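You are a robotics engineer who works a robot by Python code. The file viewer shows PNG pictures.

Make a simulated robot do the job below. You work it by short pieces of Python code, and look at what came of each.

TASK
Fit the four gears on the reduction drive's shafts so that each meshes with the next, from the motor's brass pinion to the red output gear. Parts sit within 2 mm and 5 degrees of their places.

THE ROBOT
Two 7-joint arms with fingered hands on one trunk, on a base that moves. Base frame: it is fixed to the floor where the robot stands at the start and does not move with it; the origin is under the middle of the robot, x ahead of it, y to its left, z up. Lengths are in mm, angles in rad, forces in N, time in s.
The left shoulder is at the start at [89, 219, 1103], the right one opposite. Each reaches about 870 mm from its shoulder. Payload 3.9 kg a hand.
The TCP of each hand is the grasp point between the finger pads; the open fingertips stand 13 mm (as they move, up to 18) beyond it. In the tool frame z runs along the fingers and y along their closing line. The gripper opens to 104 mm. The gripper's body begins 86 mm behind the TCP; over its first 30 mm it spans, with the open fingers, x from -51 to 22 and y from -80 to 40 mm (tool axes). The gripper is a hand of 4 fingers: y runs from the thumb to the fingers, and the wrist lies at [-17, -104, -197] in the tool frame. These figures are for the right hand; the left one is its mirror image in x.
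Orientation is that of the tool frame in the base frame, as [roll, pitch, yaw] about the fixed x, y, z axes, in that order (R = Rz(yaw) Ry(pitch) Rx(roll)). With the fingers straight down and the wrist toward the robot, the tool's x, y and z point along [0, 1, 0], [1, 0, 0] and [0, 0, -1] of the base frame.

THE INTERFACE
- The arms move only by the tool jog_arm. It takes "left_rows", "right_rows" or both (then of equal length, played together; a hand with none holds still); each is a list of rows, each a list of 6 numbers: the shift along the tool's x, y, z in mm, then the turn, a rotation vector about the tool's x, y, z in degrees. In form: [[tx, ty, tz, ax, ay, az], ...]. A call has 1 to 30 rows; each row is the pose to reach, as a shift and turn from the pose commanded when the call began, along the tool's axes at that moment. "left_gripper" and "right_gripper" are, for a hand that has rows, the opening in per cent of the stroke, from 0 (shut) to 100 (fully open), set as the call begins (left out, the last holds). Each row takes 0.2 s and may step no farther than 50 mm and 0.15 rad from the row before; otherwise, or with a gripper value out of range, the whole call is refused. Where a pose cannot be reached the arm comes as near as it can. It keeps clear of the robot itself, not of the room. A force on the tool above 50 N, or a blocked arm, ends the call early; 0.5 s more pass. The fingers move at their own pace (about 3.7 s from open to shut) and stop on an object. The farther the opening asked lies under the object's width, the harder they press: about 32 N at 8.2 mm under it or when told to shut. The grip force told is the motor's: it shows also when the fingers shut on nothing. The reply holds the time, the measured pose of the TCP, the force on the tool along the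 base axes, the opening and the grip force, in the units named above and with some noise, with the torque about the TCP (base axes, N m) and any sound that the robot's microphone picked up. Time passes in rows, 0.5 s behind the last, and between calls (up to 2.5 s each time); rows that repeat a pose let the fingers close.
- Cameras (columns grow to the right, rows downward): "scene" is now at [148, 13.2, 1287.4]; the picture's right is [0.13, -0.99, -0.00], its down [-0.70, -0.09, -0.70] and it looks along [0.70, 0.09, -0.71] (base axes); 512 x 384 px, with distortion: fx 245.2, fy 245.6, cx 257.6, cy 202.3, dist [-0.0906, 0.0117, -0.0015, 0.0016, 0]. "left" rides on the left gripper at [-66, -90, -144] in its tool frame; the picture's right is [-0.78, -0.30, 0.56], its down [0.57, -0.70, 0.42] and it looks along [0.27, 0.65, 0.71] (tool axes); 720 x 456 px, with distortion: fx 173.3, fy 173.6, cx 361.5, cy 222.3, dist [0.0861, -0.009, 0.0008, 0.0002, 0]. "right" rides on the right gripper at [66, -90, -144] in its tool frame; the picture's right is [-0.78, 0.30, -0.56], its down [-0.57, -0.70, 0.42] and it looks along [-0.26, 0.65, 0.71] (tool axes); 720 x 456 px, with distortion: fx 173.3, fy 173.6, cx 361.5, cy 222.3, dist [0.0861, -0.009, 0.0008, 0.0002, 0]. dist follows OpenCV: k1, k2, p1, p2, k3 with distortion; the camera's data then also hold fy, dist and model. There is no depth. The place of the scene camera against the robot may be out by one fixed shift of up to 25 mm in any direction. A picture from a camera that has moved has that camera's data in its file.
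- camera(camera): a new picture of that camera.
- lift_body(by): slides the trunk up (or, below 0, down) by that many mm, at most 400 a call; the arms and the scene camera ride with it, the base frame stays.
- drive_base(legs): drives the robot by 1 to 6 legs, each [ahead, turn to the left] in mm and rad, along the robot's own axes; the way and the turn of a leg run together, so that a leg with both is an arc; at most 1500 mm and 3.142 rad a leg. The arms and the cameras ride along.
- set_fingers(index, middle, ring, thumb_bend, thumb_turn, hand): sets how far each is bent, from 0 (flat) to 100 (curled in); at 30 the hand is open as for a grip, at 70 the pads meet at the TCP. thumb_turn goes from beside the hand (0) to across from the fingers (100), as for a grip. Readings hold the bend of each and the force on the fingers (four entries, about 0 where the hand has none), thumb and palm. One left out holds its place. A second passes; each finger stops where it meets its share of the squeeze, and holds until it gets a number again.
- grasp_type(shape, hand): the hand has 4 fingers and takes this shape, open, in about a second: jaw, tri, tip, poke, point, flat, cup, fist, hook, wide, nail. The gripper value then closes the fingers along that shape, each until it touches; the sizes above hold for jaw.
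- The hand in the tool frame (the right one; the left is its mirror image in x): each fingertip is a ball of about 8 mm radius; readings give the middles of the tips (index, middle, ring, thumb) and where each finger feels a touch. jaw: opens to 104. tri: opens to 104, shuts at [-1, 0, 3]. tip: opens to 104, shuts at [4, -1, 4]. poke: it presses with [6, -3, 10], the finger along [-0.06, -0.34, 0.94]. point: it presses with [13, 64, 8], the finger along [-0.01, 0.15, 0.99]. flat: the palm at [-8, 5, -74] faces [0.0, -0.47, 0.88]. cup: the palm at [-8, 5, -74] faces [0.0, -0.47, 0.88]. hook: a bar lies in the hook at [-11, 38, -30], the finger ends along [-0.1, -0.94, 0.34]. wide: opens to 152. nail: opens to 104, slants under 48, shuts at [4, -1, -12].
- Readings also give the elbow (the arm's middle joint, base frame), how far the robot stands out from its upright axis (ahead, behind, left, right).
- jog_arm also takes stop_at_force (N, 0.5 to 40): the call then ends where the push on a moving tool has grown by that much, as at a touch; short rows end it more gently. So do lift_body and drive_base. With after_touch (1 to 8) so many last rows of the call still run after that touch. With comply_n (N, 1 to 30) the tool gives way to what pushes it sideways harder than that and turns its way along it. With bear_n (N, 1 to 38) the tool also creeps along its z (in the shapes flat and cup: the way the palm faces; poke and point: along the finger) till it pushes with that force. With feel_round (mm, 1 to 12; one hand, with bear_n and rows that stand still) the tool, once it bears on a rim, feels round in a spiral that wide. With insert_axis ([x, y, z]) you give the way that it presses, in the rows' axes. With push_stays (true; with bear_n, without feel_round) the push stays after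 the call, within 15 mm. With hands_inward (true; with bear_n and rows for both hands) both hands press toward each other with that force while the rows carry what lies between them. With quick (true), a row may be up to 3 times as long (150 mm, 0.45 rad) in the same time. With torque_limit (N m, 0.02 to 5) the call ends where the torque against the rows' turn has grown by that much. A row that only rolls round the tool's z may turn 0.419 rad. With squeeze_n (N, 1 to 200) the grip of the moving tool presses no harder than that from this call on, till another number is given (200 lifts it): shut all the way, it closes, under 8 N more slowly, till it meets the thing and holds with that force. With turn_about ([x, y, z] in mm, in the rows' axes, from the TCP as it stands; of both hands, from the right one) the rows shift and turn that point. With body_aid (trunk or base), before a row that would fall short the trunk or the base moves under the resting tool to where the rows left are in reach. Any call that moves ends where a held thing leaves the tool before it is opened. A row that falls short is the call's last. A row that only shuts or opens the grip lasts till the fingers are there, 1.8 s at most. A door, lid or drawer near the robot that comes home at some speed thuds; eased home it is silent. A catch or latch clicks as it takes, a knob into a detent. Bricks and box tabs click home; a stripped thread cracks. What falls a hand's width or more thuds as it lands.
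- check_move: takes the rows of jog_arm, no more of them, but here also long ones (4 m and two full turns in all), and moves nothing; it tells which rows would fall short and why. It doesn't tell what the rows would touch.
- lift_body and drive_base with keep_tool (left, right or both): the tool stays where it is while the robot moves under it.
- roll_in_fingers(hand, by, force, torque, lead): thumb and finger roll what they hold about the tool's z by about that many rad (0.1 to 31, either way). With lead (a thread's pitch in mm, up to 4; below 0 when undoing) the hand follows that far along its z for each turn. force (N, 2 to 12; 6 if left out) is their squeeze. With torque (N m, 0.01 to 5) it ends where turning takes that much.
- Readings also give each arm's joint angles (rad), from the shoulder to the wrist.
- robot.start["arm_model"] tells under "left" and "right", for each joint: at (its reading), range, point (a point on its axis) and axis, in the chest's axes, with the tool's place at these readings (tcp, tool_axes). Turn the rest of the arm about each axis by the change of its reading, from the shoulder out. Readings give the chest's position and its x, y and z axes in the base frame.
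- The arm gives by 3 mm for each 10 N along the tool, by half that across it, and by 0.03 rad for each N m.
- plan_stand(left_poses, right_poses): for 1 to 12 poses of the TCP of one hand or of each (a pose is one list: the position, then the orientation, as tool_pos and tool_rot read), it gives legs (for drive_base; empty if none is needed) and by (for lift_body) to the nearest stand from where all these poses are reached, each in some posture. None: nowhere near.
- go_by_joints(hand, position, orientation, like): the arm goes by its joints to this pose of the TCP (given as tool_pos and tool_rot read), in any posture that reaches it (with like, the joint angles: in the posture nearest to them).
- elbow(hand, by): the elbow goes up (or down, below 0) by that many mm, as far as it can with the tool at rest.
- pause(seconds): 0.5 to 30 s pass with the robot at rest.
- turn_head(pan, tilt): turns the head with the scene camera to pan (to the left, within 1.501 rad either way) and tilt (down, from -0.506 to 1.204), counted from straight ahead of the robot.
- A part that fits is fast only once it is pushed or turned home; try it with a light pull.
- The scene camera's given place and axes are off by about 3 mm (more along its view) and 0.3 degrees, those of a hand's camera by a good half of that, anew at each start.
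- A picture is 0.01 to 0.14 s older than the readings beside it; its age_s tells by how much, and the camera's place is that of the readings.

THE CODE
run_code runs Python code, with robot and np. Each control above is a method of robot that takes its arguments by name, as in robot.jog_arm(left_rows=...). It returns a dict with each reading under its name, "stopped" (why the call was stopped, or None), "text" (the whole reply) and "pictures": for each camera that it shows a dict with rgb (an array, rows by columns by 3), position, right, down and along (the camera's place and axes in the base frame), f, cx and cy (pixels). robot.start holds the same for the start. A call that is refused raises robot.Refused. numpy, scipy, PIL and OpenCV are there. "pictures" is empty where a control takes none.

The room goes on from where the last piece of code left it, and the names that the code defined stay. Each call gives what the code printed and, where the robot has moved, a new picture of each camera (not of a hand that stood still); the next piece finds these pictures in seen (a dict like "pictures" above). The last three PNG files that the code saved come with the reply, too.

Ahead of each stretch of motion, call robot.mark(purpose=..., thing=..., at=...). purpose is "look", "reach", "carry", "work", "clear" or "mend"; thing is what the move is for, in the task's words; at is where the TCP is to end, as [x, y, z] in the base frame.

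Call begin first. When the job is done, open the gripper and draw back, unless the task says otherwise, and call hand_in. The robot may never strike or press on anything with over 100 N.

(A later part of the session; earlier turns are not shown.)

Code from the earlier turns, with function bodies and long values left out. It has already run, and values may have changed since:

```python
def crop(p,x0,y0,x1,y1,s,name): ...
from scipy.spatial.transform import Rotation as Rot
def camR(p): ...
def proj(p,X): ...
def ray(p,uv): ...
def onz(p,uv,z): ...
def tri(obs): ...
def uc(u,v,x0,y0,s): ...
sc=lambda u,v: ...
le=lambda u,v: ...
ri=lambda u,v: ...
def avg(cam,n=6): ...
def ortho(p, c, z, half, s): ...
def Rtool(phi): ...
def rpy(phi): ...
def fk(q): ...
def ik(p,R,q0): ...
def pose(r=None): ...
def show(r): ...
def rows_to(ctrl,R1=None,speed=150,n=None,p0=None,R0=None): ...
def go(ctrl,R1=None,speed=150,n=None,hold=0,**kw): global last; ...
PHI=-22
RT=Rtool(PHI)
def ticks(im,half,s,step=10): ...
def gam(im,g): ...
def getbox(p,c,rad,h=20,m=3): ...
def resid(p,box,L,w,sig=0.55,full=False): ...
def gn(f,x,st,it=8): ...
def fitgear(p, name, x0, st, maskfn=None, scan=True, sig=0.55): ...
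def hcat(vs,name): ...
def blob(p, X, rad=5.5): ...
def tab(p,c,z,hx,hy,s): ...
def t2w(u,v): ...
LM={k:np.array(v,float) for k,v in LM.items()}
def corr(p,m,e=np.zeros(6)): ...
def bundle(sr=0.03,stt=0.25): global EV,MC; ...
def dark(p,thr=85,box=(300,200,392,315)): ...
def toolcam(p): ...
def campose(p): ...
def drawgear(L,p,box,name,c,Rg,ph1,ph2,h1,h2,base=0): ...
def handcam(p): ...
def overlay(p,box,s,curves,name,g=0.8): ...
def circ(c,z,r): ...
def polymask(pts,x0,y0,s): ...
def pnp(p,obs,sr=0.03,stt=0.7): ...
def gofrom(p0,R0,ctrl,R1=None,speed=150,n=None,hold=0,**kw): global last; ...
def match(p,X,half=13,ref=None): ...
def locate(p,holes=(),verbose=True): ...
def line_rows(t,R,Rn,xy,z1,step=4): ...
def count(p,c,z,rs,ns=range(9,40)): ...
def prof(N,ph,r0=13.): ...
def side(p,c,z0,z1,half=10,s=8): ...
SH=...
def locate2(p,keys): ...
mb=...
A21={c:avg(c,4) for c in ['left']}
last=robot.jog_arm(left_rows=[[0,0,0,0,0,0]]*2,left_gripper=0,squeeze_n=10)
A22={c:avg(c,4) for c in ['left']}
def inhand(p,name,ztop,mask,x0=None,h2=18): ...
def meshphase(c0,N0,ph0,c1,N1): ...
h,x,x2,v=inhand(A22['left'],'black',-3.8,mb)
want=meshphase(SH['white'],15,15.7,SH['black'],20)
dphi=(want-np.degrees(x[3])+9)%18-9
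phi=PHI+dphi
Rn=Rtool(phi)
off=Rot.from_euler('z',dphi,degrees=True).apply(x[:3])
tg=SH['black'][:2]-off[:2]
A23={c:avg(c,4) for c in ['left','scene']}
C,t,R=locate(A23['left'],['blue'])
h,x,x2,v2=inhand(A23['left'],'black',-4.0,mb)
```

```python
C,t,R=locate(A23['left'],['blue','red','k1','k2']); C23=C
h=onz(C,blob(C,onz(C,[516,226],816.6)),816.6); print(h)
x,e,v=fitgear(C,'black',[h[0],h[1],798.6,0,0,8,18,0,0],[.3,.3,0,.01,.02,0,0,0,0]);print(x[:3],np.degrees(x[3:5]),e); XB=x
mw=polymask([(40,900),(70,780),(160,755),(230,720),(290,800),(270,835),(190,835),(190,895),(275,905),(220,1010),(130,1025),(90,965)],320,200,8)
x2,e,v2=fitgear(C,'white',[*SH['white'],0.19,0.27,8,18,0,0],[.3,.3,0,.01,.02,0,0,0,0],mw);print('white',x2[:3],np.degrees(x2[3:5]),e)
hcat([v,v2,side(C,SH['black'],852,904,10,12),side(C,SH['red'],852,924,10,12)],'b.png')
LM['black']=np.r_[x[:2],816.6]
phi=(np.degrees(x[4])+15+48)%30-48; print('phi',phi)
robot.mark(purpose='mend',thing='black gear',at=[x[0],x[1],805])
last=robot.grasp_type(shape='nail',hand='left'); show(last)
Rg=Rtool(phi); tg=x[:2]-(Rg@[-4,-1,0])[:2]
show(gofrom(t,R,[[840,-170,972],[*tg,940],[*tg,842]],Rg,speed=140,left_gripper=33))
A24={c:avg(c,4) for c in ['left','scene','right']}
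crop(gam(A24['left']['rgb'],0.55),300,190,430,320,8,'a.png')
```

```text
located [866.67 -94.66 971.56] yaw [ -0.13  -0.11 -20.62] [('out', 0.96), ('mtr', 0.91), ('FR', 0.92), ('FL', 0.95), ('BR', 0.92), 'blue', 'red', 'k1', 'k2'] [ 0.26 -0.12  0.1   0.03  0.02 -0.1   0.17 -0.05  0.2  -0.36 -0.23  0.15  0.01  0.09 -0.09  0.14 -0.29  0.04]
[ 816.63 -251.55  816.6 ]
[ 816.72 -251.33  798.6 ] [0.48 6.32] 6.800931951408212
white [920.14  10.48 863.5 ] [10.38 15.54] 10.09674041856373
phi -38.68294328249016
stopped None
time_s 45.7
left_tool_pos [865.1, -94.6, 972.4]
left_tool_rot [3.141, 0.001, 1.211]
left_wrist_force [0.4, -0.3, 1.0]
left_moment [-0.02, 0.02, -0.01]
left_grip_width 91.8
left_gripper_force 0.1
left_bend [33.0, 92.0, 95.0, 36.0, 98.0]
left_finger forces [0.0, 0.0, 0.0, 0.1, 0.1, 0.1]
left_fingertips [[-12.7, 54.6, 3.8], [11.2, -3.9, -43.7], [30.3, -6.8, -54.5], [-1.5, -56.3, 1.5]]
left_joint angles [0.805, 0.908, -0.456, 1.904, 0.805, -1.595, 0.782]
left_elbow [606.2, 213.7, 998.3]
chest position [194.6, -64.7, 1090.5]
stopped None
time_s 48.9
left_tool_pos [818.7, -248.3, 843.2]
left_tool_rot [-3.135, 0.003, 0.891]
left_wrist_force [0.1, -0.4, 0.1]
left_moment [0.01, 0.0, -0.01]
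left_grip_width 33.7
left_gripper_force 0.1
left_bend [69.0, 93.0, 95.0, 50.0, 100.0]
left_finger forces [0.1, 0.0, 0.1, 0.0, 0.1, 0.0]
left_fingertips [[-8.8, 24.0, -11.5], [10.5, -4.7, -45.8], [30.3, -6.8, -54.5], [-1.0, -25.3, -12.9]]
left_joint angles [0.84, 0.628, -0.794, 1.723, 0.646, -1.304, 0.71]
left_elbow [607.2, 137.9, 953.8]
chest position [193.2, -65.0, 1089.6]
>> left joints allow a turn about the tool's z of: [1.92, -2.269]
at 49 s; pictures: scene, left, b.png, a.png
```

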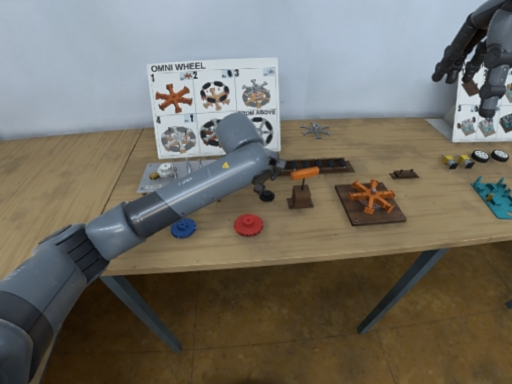

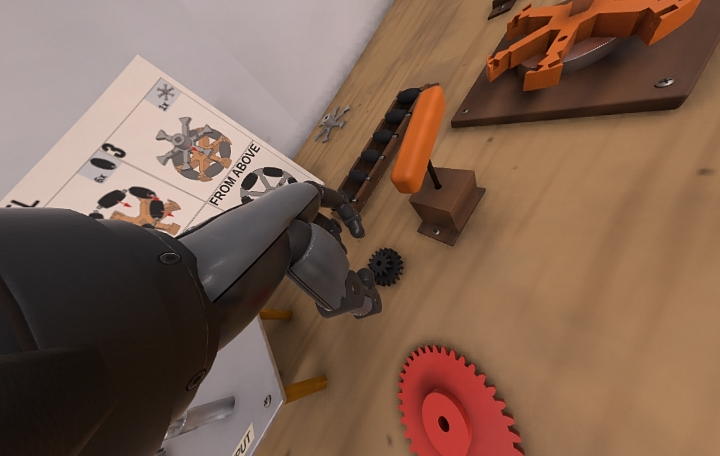

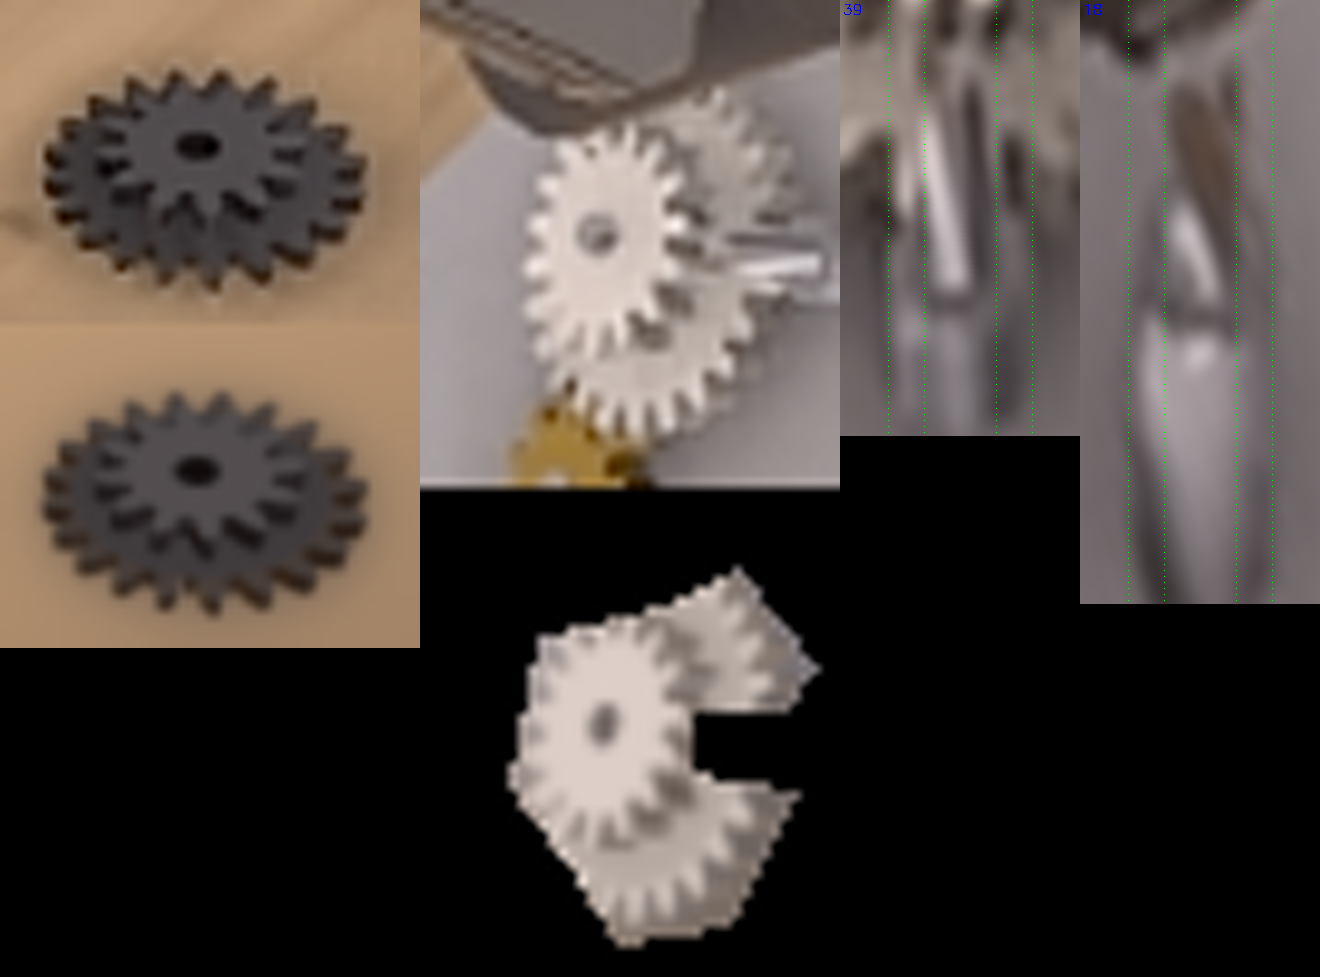

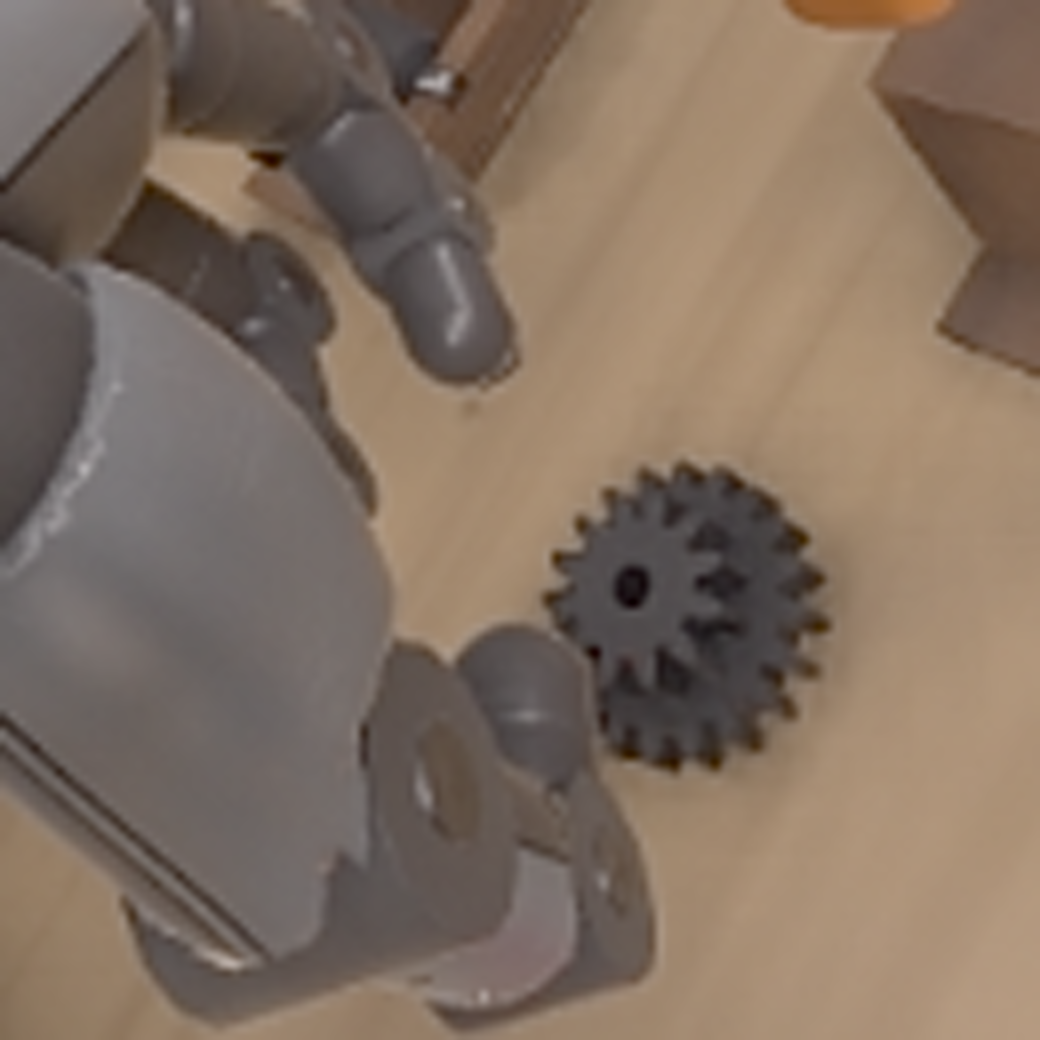

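```python
SH['black'][:2]=[893.4,-12.6]; SH['red'][:2]=[876.1,-85.8]
C,t,R=locate2(A24['left'],['red','k5','k2'])
h=onz(C,blob(C,LM['black']),816.6);print(h,LM['black'])
assert np.linalg.norm(h-LM['black'])<2.5
print(onz(toolcam(A24['left']),uc(458,330,300,190,8),-12),onz(toolcam(A24['left']),uc(522,688,300,190,8),-12.9))
Rg=Rtool(-29); tg=h[:2]-(Rg@[-4.0,-0.2,0])[:2]
show(gofrom(t,R,[[*tg,826],[*tg,799]],Rg,speed=28,left_gripper=29,stop_at_force=2.5))
A25={c:avg(c,4) for c in ['left']}
C,t,R=locate2(A25['left'],['red','k6']); h=onz(C,blob(C,LM['black']),816.6);print(h,R.T@(h-t))
crop(gam(A25['left']['rgb'],0.55),320,210,410,310,10,'a.png')
```

```text
located [ 820.03 -249.55  843.78] [  0.01   0.31 -38.77] [-0.08  0.05 -1.21 -0.03  0.4  -0.09]
[ 818.   -252.18  816.6 ] [ 816.72 -251.33  816.6 ]
[ -9.27  24.17 -12.  ] [ -1.61 -24.06 -12.9 ]
stopped stopped in row 11 (left hand): the force on the tool changed by as much as was asked; the commanded pose now lies on the row's line, as far along as the tool got
time_s 51.6
left_tool_pos [819.3, -247.3, 804.2]
left_tool_rot [3.138, 0.001, 1.058]
left_wrist_force [0.5, 0.0, 1.0]
left_moment [-0.02, -0.01, 0.01]
left_grip_width 29.8
left_gripper_force 0.1
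left_bend [71.0, 93.0, 95.0, 50.0, 100.0]
left_finger forces [0.6, 0.0, 0.0, 0.0, 0.2, 0.0]
left_fingertips [[-9.3, 21.3, -12.6], [11.4, -4.4, -46.3], [30.3, -6.8, -54.5], [-0.9, -24.1, -12.7]]
left_joint angles [0.784, 0.574, -0.843, 1.679, 0.476, -1.307, 0.89]
left_elbow [592.6, 133.3, 931.2]
chest position [193.0, -65.0, 1089.6]
>> left_touch: [[-12.7, 15.9, -4.8], -, -, -]
>> left joints allow a turn about the tool's z of: [1.92, -1.92]
>> stopped in row 11 (left hand): the force on the tool changed by as much as was asked; the commanded pose now lies on the row's line, as far along as the tool got
located [ 823.18 -249.86  801.19] [ -0.11  -0.29 -29.33] [ 0.14 -0.04 -1.43  0.06]
[ 818.64 -252.97  816.6 ] [ -4.94  -2.35 -15.42]
at 52 s; pictures: scene, left, a.png
```

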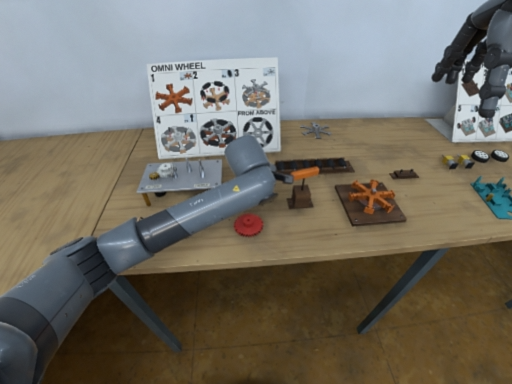

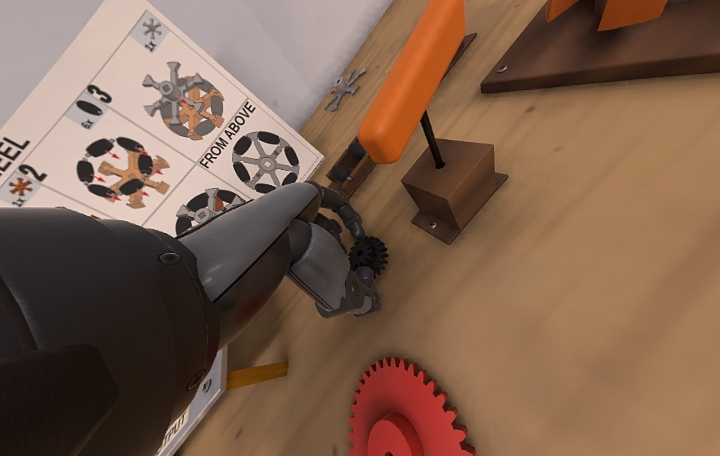

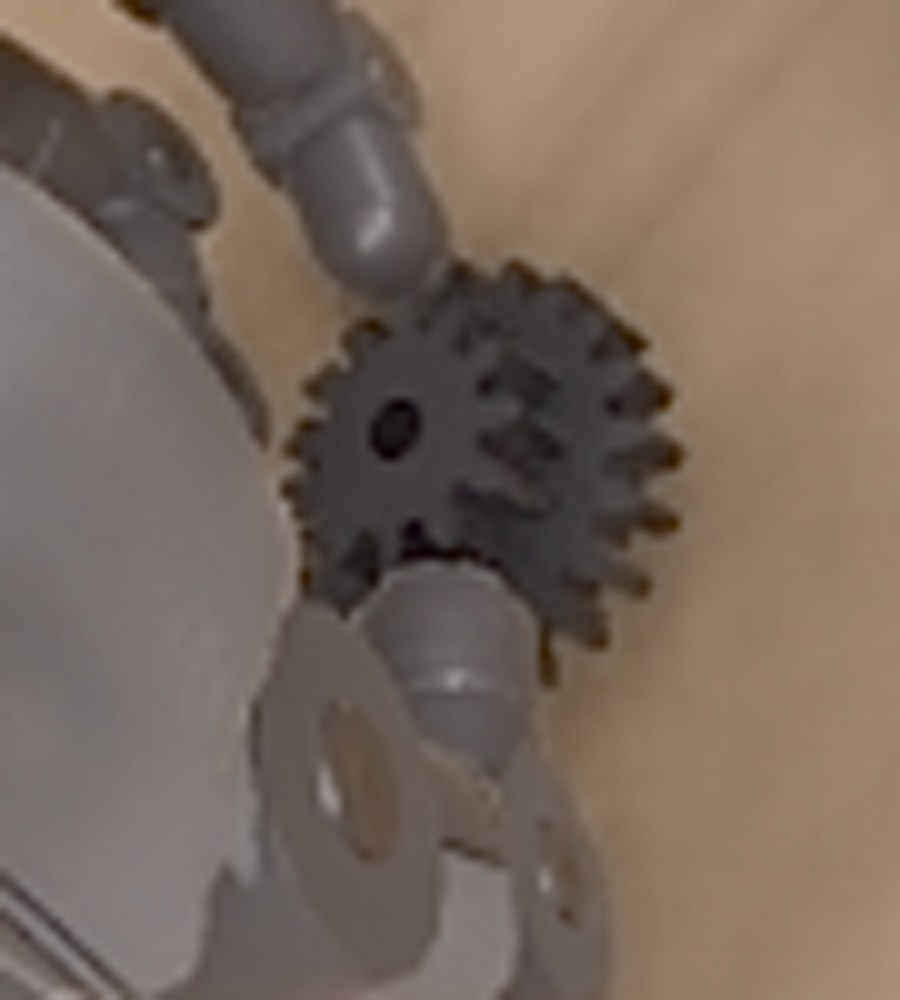

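```python
last=robot.jog_arm(left_rows=[[0,0,0,0,0,0]]*6,left_gripper=0,squeeze_n=6,bear_n=3); show(last)
A26={c:avg(c,4) for c in ['left']}
print(campose(A26['left'])[0])
crop(gam(A26['left']['rgb'],0.55),320,210,410,310,10,'a.png')
mb=polymask([(285,420),(330,330),(400,335),(470,300),(490,235),(640,280),(730,430),(690,620),(580,680),(545,570),(480,510),(360,520),(300,550)],320,210,10)
h,x,x2,v=inhand(A25['left'],'black',-13.5,mb);h,x,x2,v2=inhand(A26['left'],'black',-13.5,mb); hcat([v,v2],'b.png')
```

```text
stopped None
time_s 53.8
left_tool_pos [819.2, -247.5, 803.7]
left_tool_rot [3.138, 0.001, 1.058]
left_wrist_force [0.4, 0.5, 4.2]
left_moment [0.03, 0.04, 0.0]
left_grip_width 25.2
left_gripper_force 6.1
left_bend [72.0, 100.0, 100.0, 50.0, 100.0]
left_finger forces [7.1, 0.0, 0.1, 0.1, 7.6, 0.0]
left_fingertips [[-9.0, 18.7, -12.2], [11.1, -3.3, -58.2], [30.2, -5.2, -64.1], [0.4, -21.3, -13.4]]
left_joint angles [0.784, 0.572, -0.843, 1.676, 0.475, -1.306, 0.888]
left_elbow [593.5, 131.6, 931.5]
chest position [192.4, -64.0, 1088.8]
>> left_mean force: [-0.34, 0.02, 3.32]
>> left_touch: [[-8.4, 14.2, -9.2], -, -, [-2.7, -15.8, -4.8]]
>> right_mean force: [0.15, -0.16, 0.09]
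>> left joints allow a turn about the tool's z of: [1.92, -1.92]
[ 819.38 -248.07  804.1 ]
hole [  1.04   1.81 -13.5 ] flat [ 10.48   2.39 -31.5 ] [-1.1   1.14] 6.28 tilt [16.88 -2.21] [-14.22 -21.01  -0.62  -7.07] 5.12
hole [  3.31   0.89 -13.5 ] flat [  7.91   2.63 -31.5 ] [ 6.05 10.01] 7.25 tilt [11.5  2.3] [-2.28 -2.99  4.85 -0.01] 6.6
at 54 s; pictures: scene, left, a.png, b.png
```

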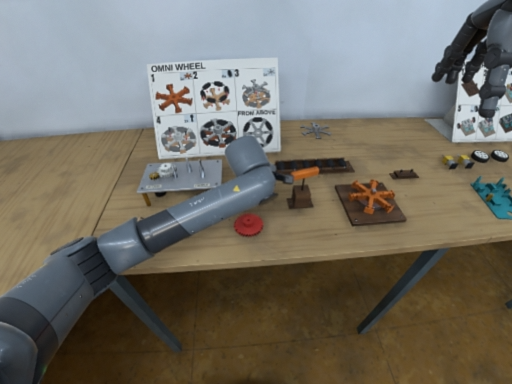

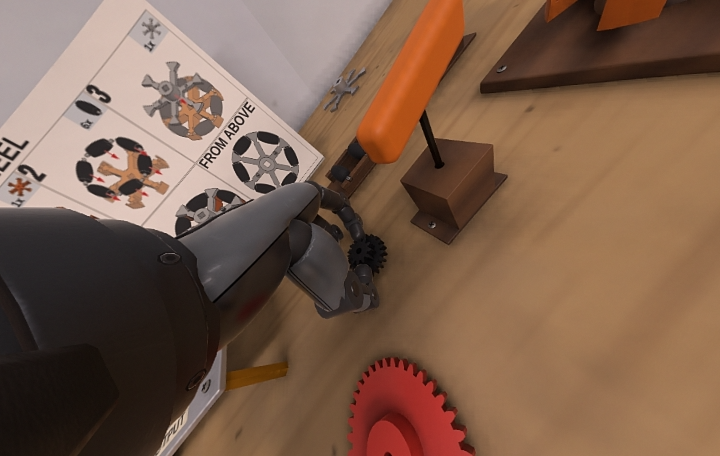

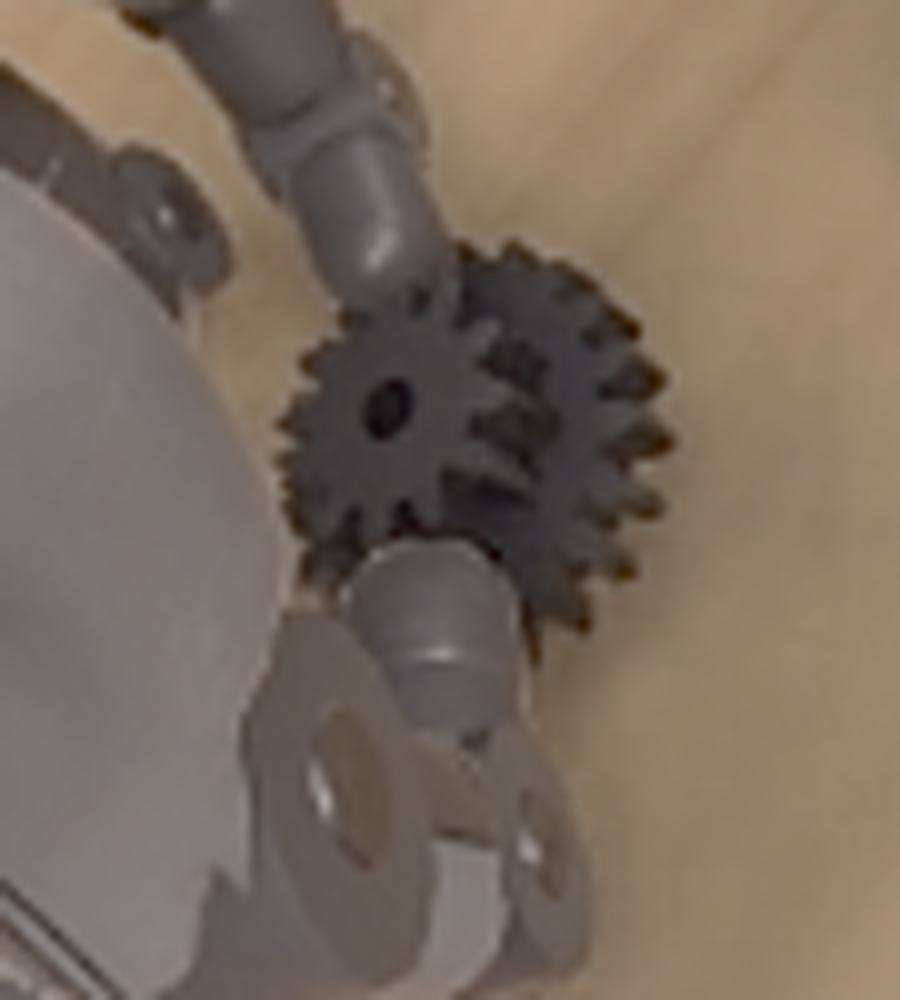

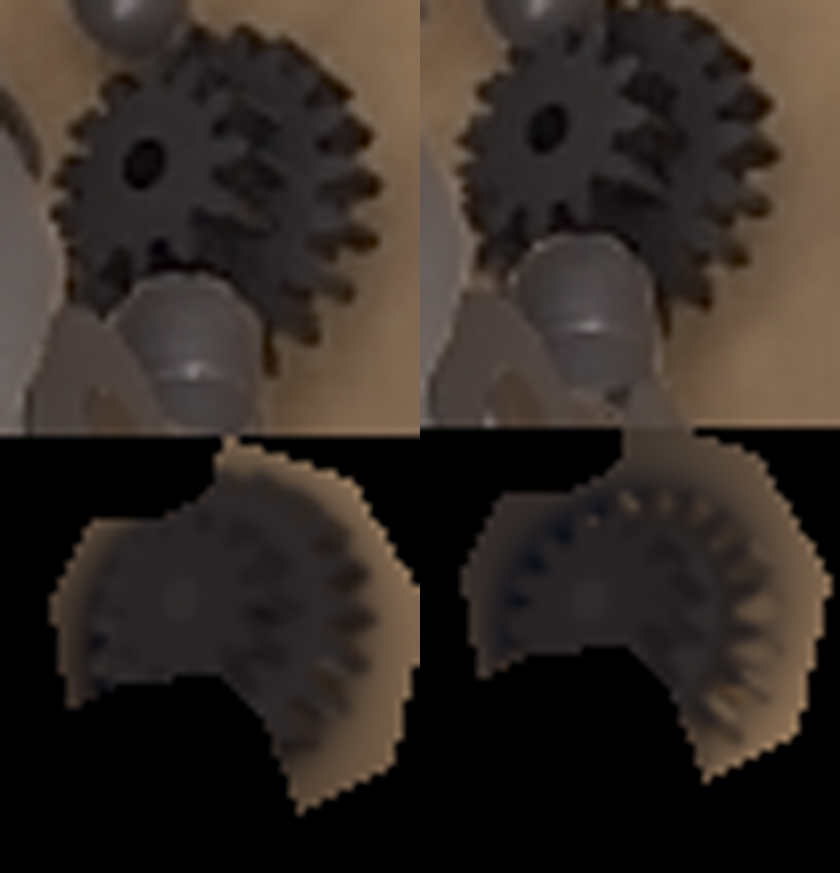

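```python
def inhand(p,name,ztop,mask,h2=18,guess=(-1.5,-4)):
    H=handcam(p); h=onz(H,blob(H,np.array([*guess,ztop],float)),ztop)
    xi=[h[0],h[1],ztop-h2,0,0,8,h2,0,0]
    x,e,v=fitgear(H,name,xi,[.3,.3,0,.01,.02,0,0,0,0],mask)
    x2,e2,v=fitgear(H,name,x,[.3,.3,0,.01,.02,0,0,.015,.015],mask,scan=False)
    x3,e3,_=fitgear(H,name,x2,[.3,.3,.5,.01,.02,0,0,.015,.015],mask,scan=False)
    print('hole',h,'flat',x[:3],np.degrees(x[3:5]),round(e,2),'tilt',x2[:2],np.degrees(x2[[3,4,7,8]]),round(e2,2),'free',x3[:3]); return h,x,x2,v
robot.mark(purpose='carry',thing='black gear',at=[895,-9,879])
last=robot.jog_arm(left_rows=[[0,0,-z,0,0,0] for z in (4,10,18,26)]); show(last)
A27={c:avg(c,4) for c in ['left']}
vs=[inhand(A['left'],'black',13.2,mb)[3] for A in (A25,A26,A27)]; hcat(vs,'b.png')
crop(gam(A27['left']['rgb'],0.55),320,210,410,310,10,'a.png')
```

```text
stopped None
time_s 54.9
left_tool_pos [818.9, -248.3, 827.4]
left_tool_rot [3.138, -0.001, 1.058]
left_wrist_force [0.1, -0.5, -0.8]
left_moment [0.01, -0.04, 0.01]
left_grip_width 24.6
left_gripper_force 6.1
left_bend [72.0, 100.0, 100.0, 50.0, 100.0]
left_finger forces [6.1, 0.1, 0.1, 0.0, 4.6, 0.0]
left_fingertips [[-9.0, 18.7, -12.2], [11.2, -1.9, -57.9], [30.2, -5.2, -64.1], [0.4, -22.6, -13.4]]
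left_joint angles [0.81, 0.581, -0.815, 1.707, 0.504, -1.356, 0.878]
left_elbow [600.0, 128.9, 940.6]
chest position [192.9, -64.2, 1088.8]
>> left_touch: [[-7.1, 15.3, -9.0], -, -, [-3.5, -15.8, -3.4]]
>> left joints allow a turn about the tool's z of: [1.92, -1.222]
hole [-2.23 -3.28 13.2 ] flat [-2.47 -3.26 -4.8 ] [ 7.73 13.12] 2.51 tilt [-2.45 -3.27] [ 7.68 13.08 -0.05 -0.08] 2.48 free [-2.68 -3.29 -4.31]
hole [ 0.03 -4.15 13.2 ] flat [-0.14 -4.23 -4.8 ] [ 5.57 10.87] 2.51 tilt [-0.14 -4.23] [ 5.57 10.87  0.    0.  ] 2.51 free [-1.08 -4.26 -3.19]
hole [-0.67 -4.08 13.2 ] flat [-0.48 -4.24 -4.8 ] [ 5.66 10.59] 2.94 tilt [-0.19 -4.11] [ 6.   11.05  0.93 -1.74] 2.83 free [-0.83 -4.12 -3.74]
at 55 s; pictures: scene, left, b.png, a.png
```

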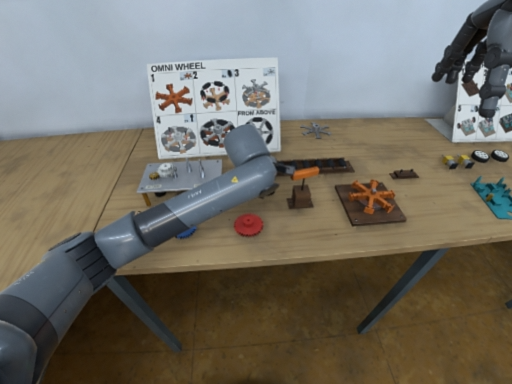

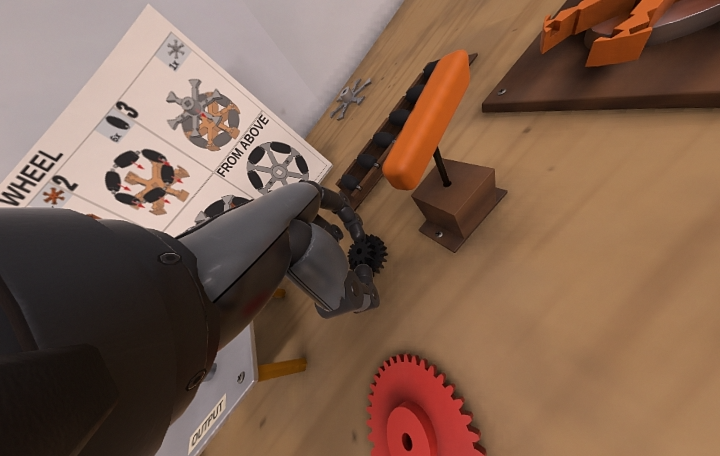

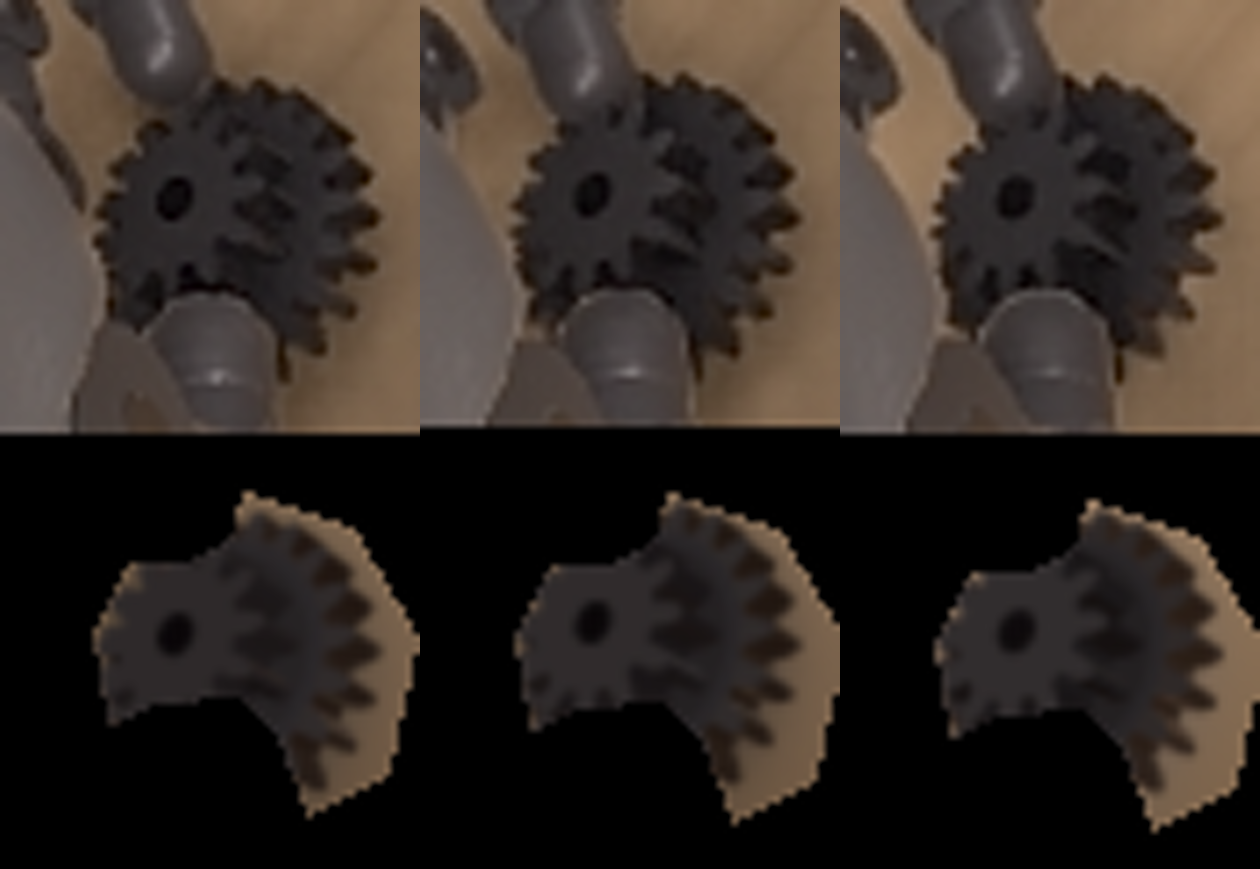

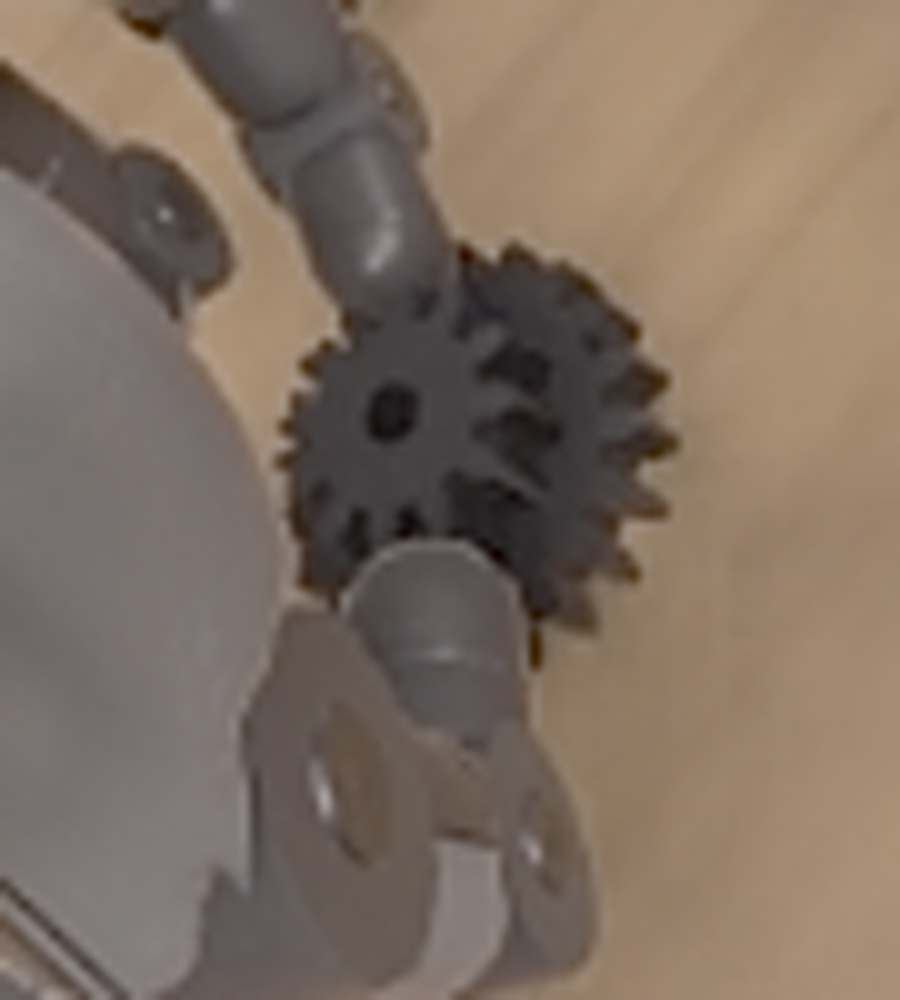

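```python
t,R=campose(A27['left']); t=(t+pose()[0])/2
want=meshphase(SH['white'],15,15.6,SH['black'],20)
dphi=(want-5.8+9)%18-9; phi=PHI+dphi; Rn=Rtool(phi)
off=Rot.from_euler('z',dphi,degrees=True).apply([-0.2,-4.15,0]); tg=SH['black'][:2]-off[:2]; print(want,phi,tg)
show(gofrom(t,R,[[t[0]+3,t[1]+8,915],[845,-160,950],[*tg,950],[*tg,908]],Rn,speed=120))
A28={c:avg(c,4) for c in ['left','scene']}
C,t,R=locate(A28['left'],['blue'])
h,x,x2,v=inhand(A28['left'],'black',13.0,mb); hcat([v],'b.png')
crop(gam(A28['left']['rgb'],0.6),320,200,440,330,8,'a.png')
```

```text
6.0287004788063 -21.7712995211937 [893.58  -8.45]
stopped None
time_s 59.0
left_tool_pos [894.2, -6.9, 908.1]
left_tool_rot [-3.14, 0.0, 1.184]
left_wrist_force [-0.6, -0.3, 0.4]
left_moment [0.02, 0.01, 0.01]
left_grip_width 24.6
left_gripper_force 6.1
left_bend [72.0, 100.0, 100.0, 50.0, 100.0]
left_finger forces [5.8, 0.0, 0.1, 0.0, 4.6, 0.0]
left_fingertips [[-9.0, 18.7, -12.2], [11.2, -1.9, -57.9], [30.2, -5.2, -64.1], [0.4, -22.6, -13.4]]
left_joint angles [0.536, 0.988, -0.304, 1.88, 0.82, -1.408, 0.581]
left_elbow [565.4, 266.7, 970.4]
chest position [193.4, -63.8, 1089.4]
>> left_touch: [[-7.2, 15.8, -8.9], -, -, [-4.6, -16.5, -4.5]]
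>> left joints allow a turn about the tool's z of: [2.094, -2.793]
located [895.06  -7.39 909.07] yaw [  0.1    0.06 -22.04] [('out', 0.97), ('FR', 0.97), ('FL', 0.96), ('BR', 0.96), 'blue'] [ 0.15 -0.   -0.16 -0.03  0.18 -0.07  0.07 -0.12 -0.16  0.2 ]
hole [-0.55 -4.12 13.  ] flat [-0.19 -4.23 -5.  ] [ 5.53 11.29] 6.1 tilt [ 0.03 -4.22] [ 5.69 11.04  0.09 -2.48] 5.97 free [-0.32 -4.25 -4.49]
at 59 s; pictures: scene, left, b.png, a.png
```

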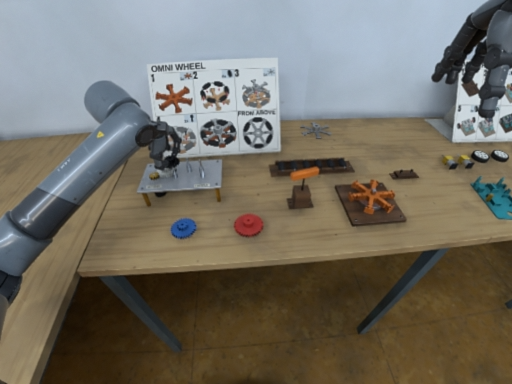

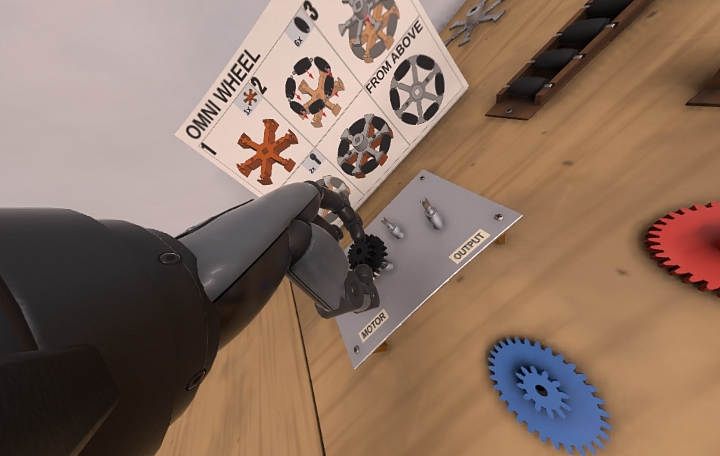

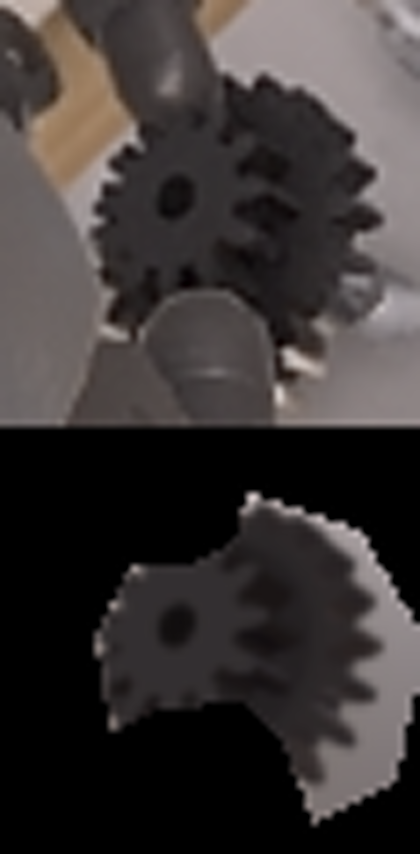

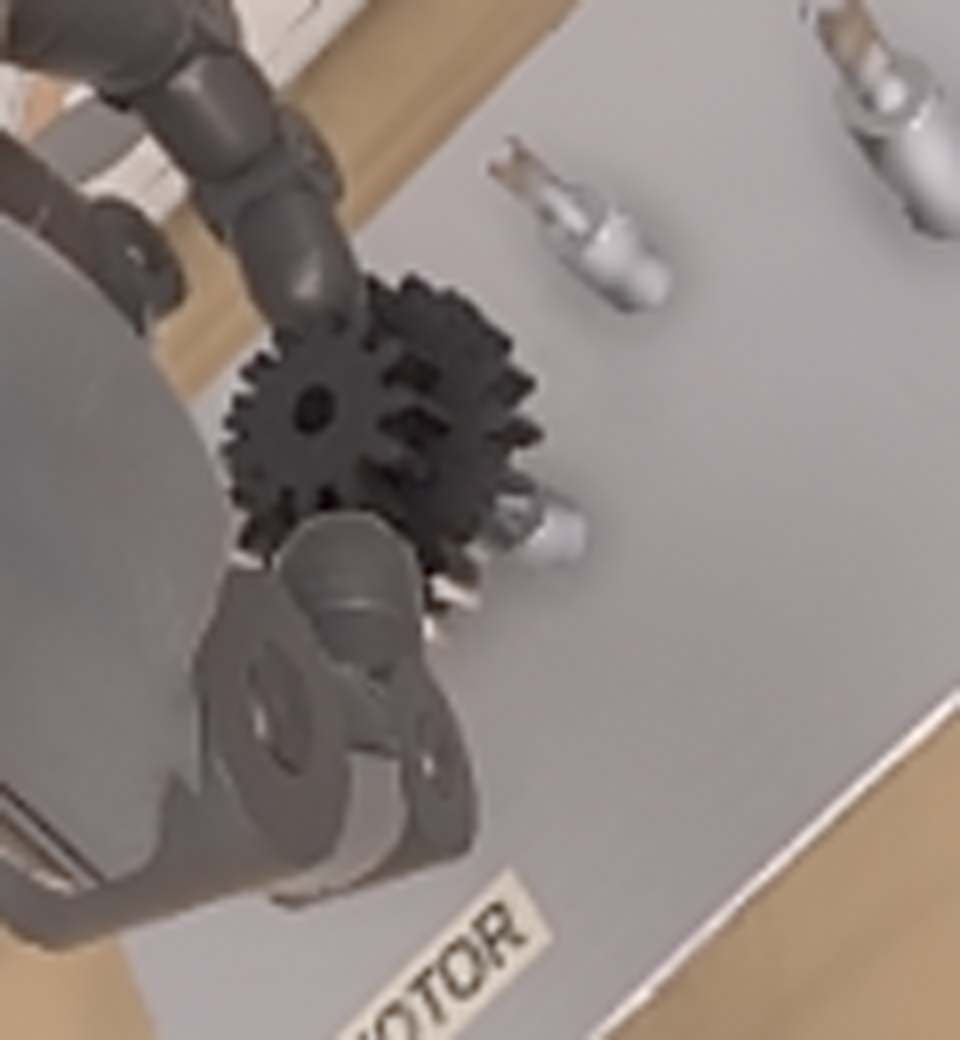

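```python
Rn2=Rot.from_euler('y',1.0,degrees=True).as_matrix()@Rtool(-21.6)
last=robot.jog_arm(left_rows=line_rows(t,R,Rn2,[893.6,-8.4],894,3),stop_at_force=3); show(last)
A29={c:avg(c,4) for c in ['left']}
C,t,R=locate(A29['left'],['blue'])
h,x,x2,v=inhand(A29['left'],'black',13.0,mb)
print('gear bottom',t+R@RT.T@x2[:3])
crop(gam(A29['left']['rgb'],0.6),320,200,440,330,8,'a.png')
```

```text
stopped stopped in row 7 (left hand): the force on the tool changed by as much as was asked; the commanded pose now lies on the row's line, as far along as the tool got
time_s 60.8
left_tool_pos [892.2, -9.9, 898.8]
left_tool_rot [-3.128, 0.011, 1.193]
left_wrist_force [1.5, -0.8, -0.1]
left_moment [0.0, 0.0, -0.01]
left_grip_width 22.7
left_gripper_force 6.1
left_bend [72.0, 100.0, 100.0, 50.0, 100.0]
left_finger forces [6.4, 0.0, 0.0, 0.0, 4.0, 0.0]
left_fingertips [[-8.9, 17.7, -12.2], [11.2, -1.9, -57.9], [29.9, -4.3, -63.9], [-1.4, -19.9, -13.1]]
left_joint angles [0.538, 0.995, -0.325, 1.876, 0.829, -1.398, 0.602]
left_elbow [565.6, 264.3, 968.2]
chest position [193.4, -64.2, 1088.2]
>> left_touch: [[-6.9, 13.3, -9.8], -, -, [-1.9, -13.2, -13.2]]
>> left joints allow a turn about the tool's z of: [2.094, -2.793]
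>> stopped in row 7 (left hand): the force on the tool changed by as much as was asked; the commanded pose now lies on the row's line, as far along as the tool got
located [893.75 -10.12 898.4 ] yaw [ -0.38   0.96 -21.55] [('out', 0.96), ('mtr', 0.83), ('FR', 0.97), ('FL', 0.95), ('BR', 0.95), 'blue'] [ 0.17 -0.1   0.13 -0.04 -0.1  -0.03  0.12  0.03  0.03 -0.09 -0.26  0.18]
hole [-1.37 -4.25 13.  ] flat [-0.75 -2.9  -5.  ] [2.7  3.96] 5.68 tilt [ 0.15 -2.3 ] [ 4.58  9.8   6.58 -4.73] 3.95 free [ 0.18 -2.3  -5.02]
gear bottom [893.83 -12.43 893.4 ]
at 61 s; pictures: scene, left, a.png
```

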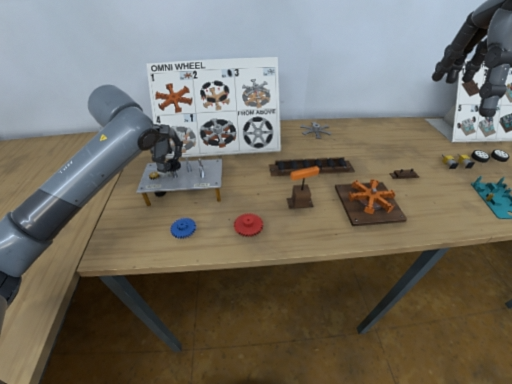

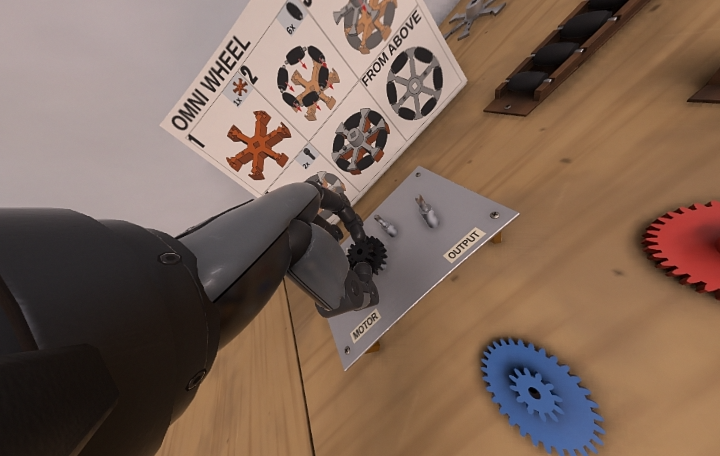

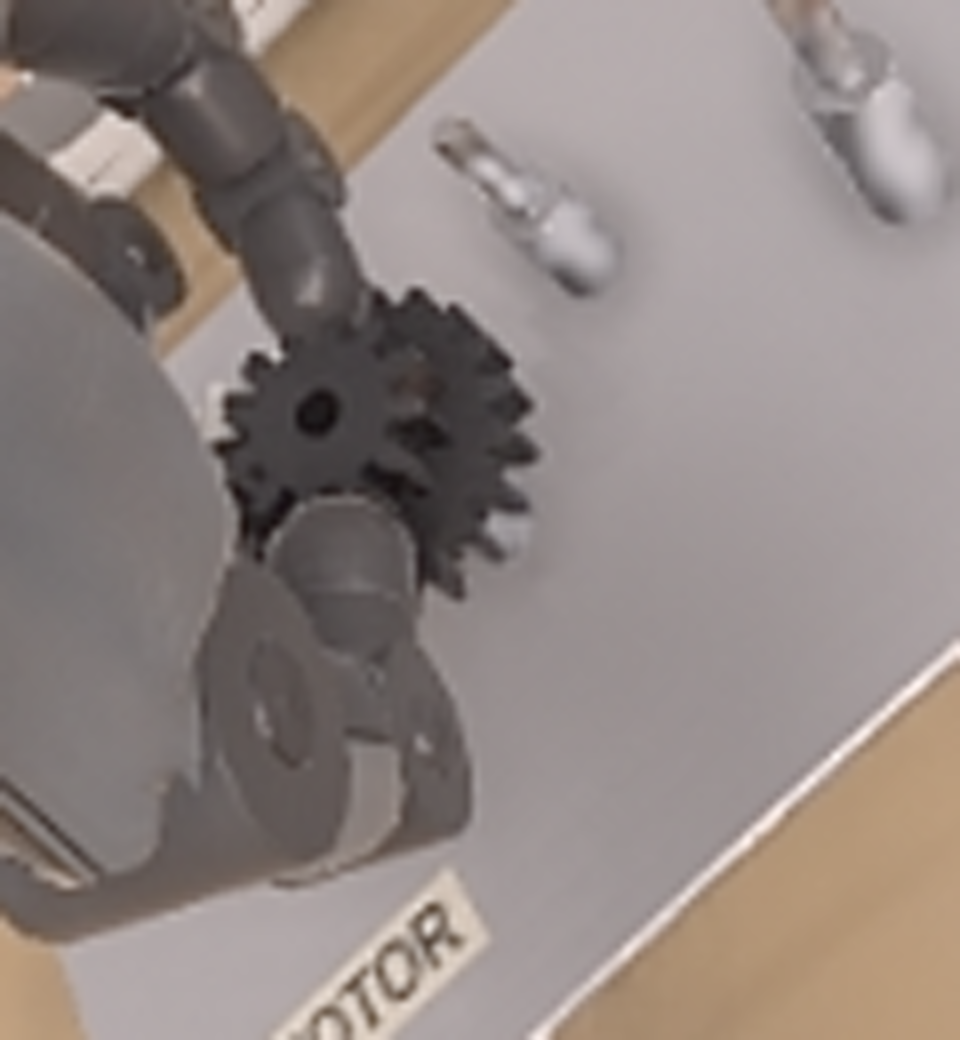

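```python
def rel(ds,rot=None,**kw):
    global last
    R=pose()[1]; rot=rot if rot is not None else [[0,0,0]]*len(ds)
    last=robot.jog_arm(left_rows=[np.r_[R.T@np.array(d,float),R.T@np.array(a,float)].tolist() for d,a in zip(ds,rot)],**kw); return last
def brief(r):
    print(r['stopped'],r['time_s'],'pos',r['left_tool_pos'],'F',r['left_wrist_force'],r.get('left_mean force'),'w',r['left_grip_width'],r['left_gripper_force'],r['left_finger forces'],r.get('left_touch'))
    for l in r['text'].split('\n'):
        if 'sound' in l or 'heard' in l or 'click' in l or 'thud' in l: print('>>',l)
brief(rel([[0.5,0.9,-0.4],[0.9,1.7,-0.8],[0.9,1.7,-1.5]]))
A30={c:avg(c,4) for c in ['left']}
C,t,R=locate(A30['left'],['blue'])
h,x,x2,v=inhand(A30['left'],'black',13.0,mb)
print('gear bottom',t+R@RT.T@x2[:3],'top',t+R@RT.T@h)
crop(gam(A30['left']['rgb'],0.6),320,200,440,330,8,'a.png')
```

```text
None 61.6 pos [892.8, -6.2, 898.7] F [2.0, -1.2, 0.4] None w 23.0 6.1 [7.7, 0.0, 0.0, 0.0, 3.4, 0.0] [[-6.6, 13.6, -8.6], None, None, [-2.2, -13.4, -13.2]]
located [894.74  -8.27 897.75] yaw [ -0.4    0.92 -21.54] [('out', 0.96), ('mtr', 0.83), ('FR', 0.96), ('FL', 0.93), ('BR', 0.96), 'blue'] [ 0.26 -0.03  0.05 -0.03 -0.14  0.07  0.05 -0.13  0.16 -0.2  -0.27  0.26]
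hole [-0.66 -4.28 13.  ] flat [-0.49 -4.11 -5.  ] [ 5.25 10.25] 4.52 tilt [-0.16 -3.9 ] [ 5.83 11.56  1.84 -2.06] 4.13 free [-1.22 -4.01 -3.39]
gear bottom [894.52 -12.19 892.77] top [894.33 -12.5  910.77]
at 62 s; pictures: scene, a.png
```

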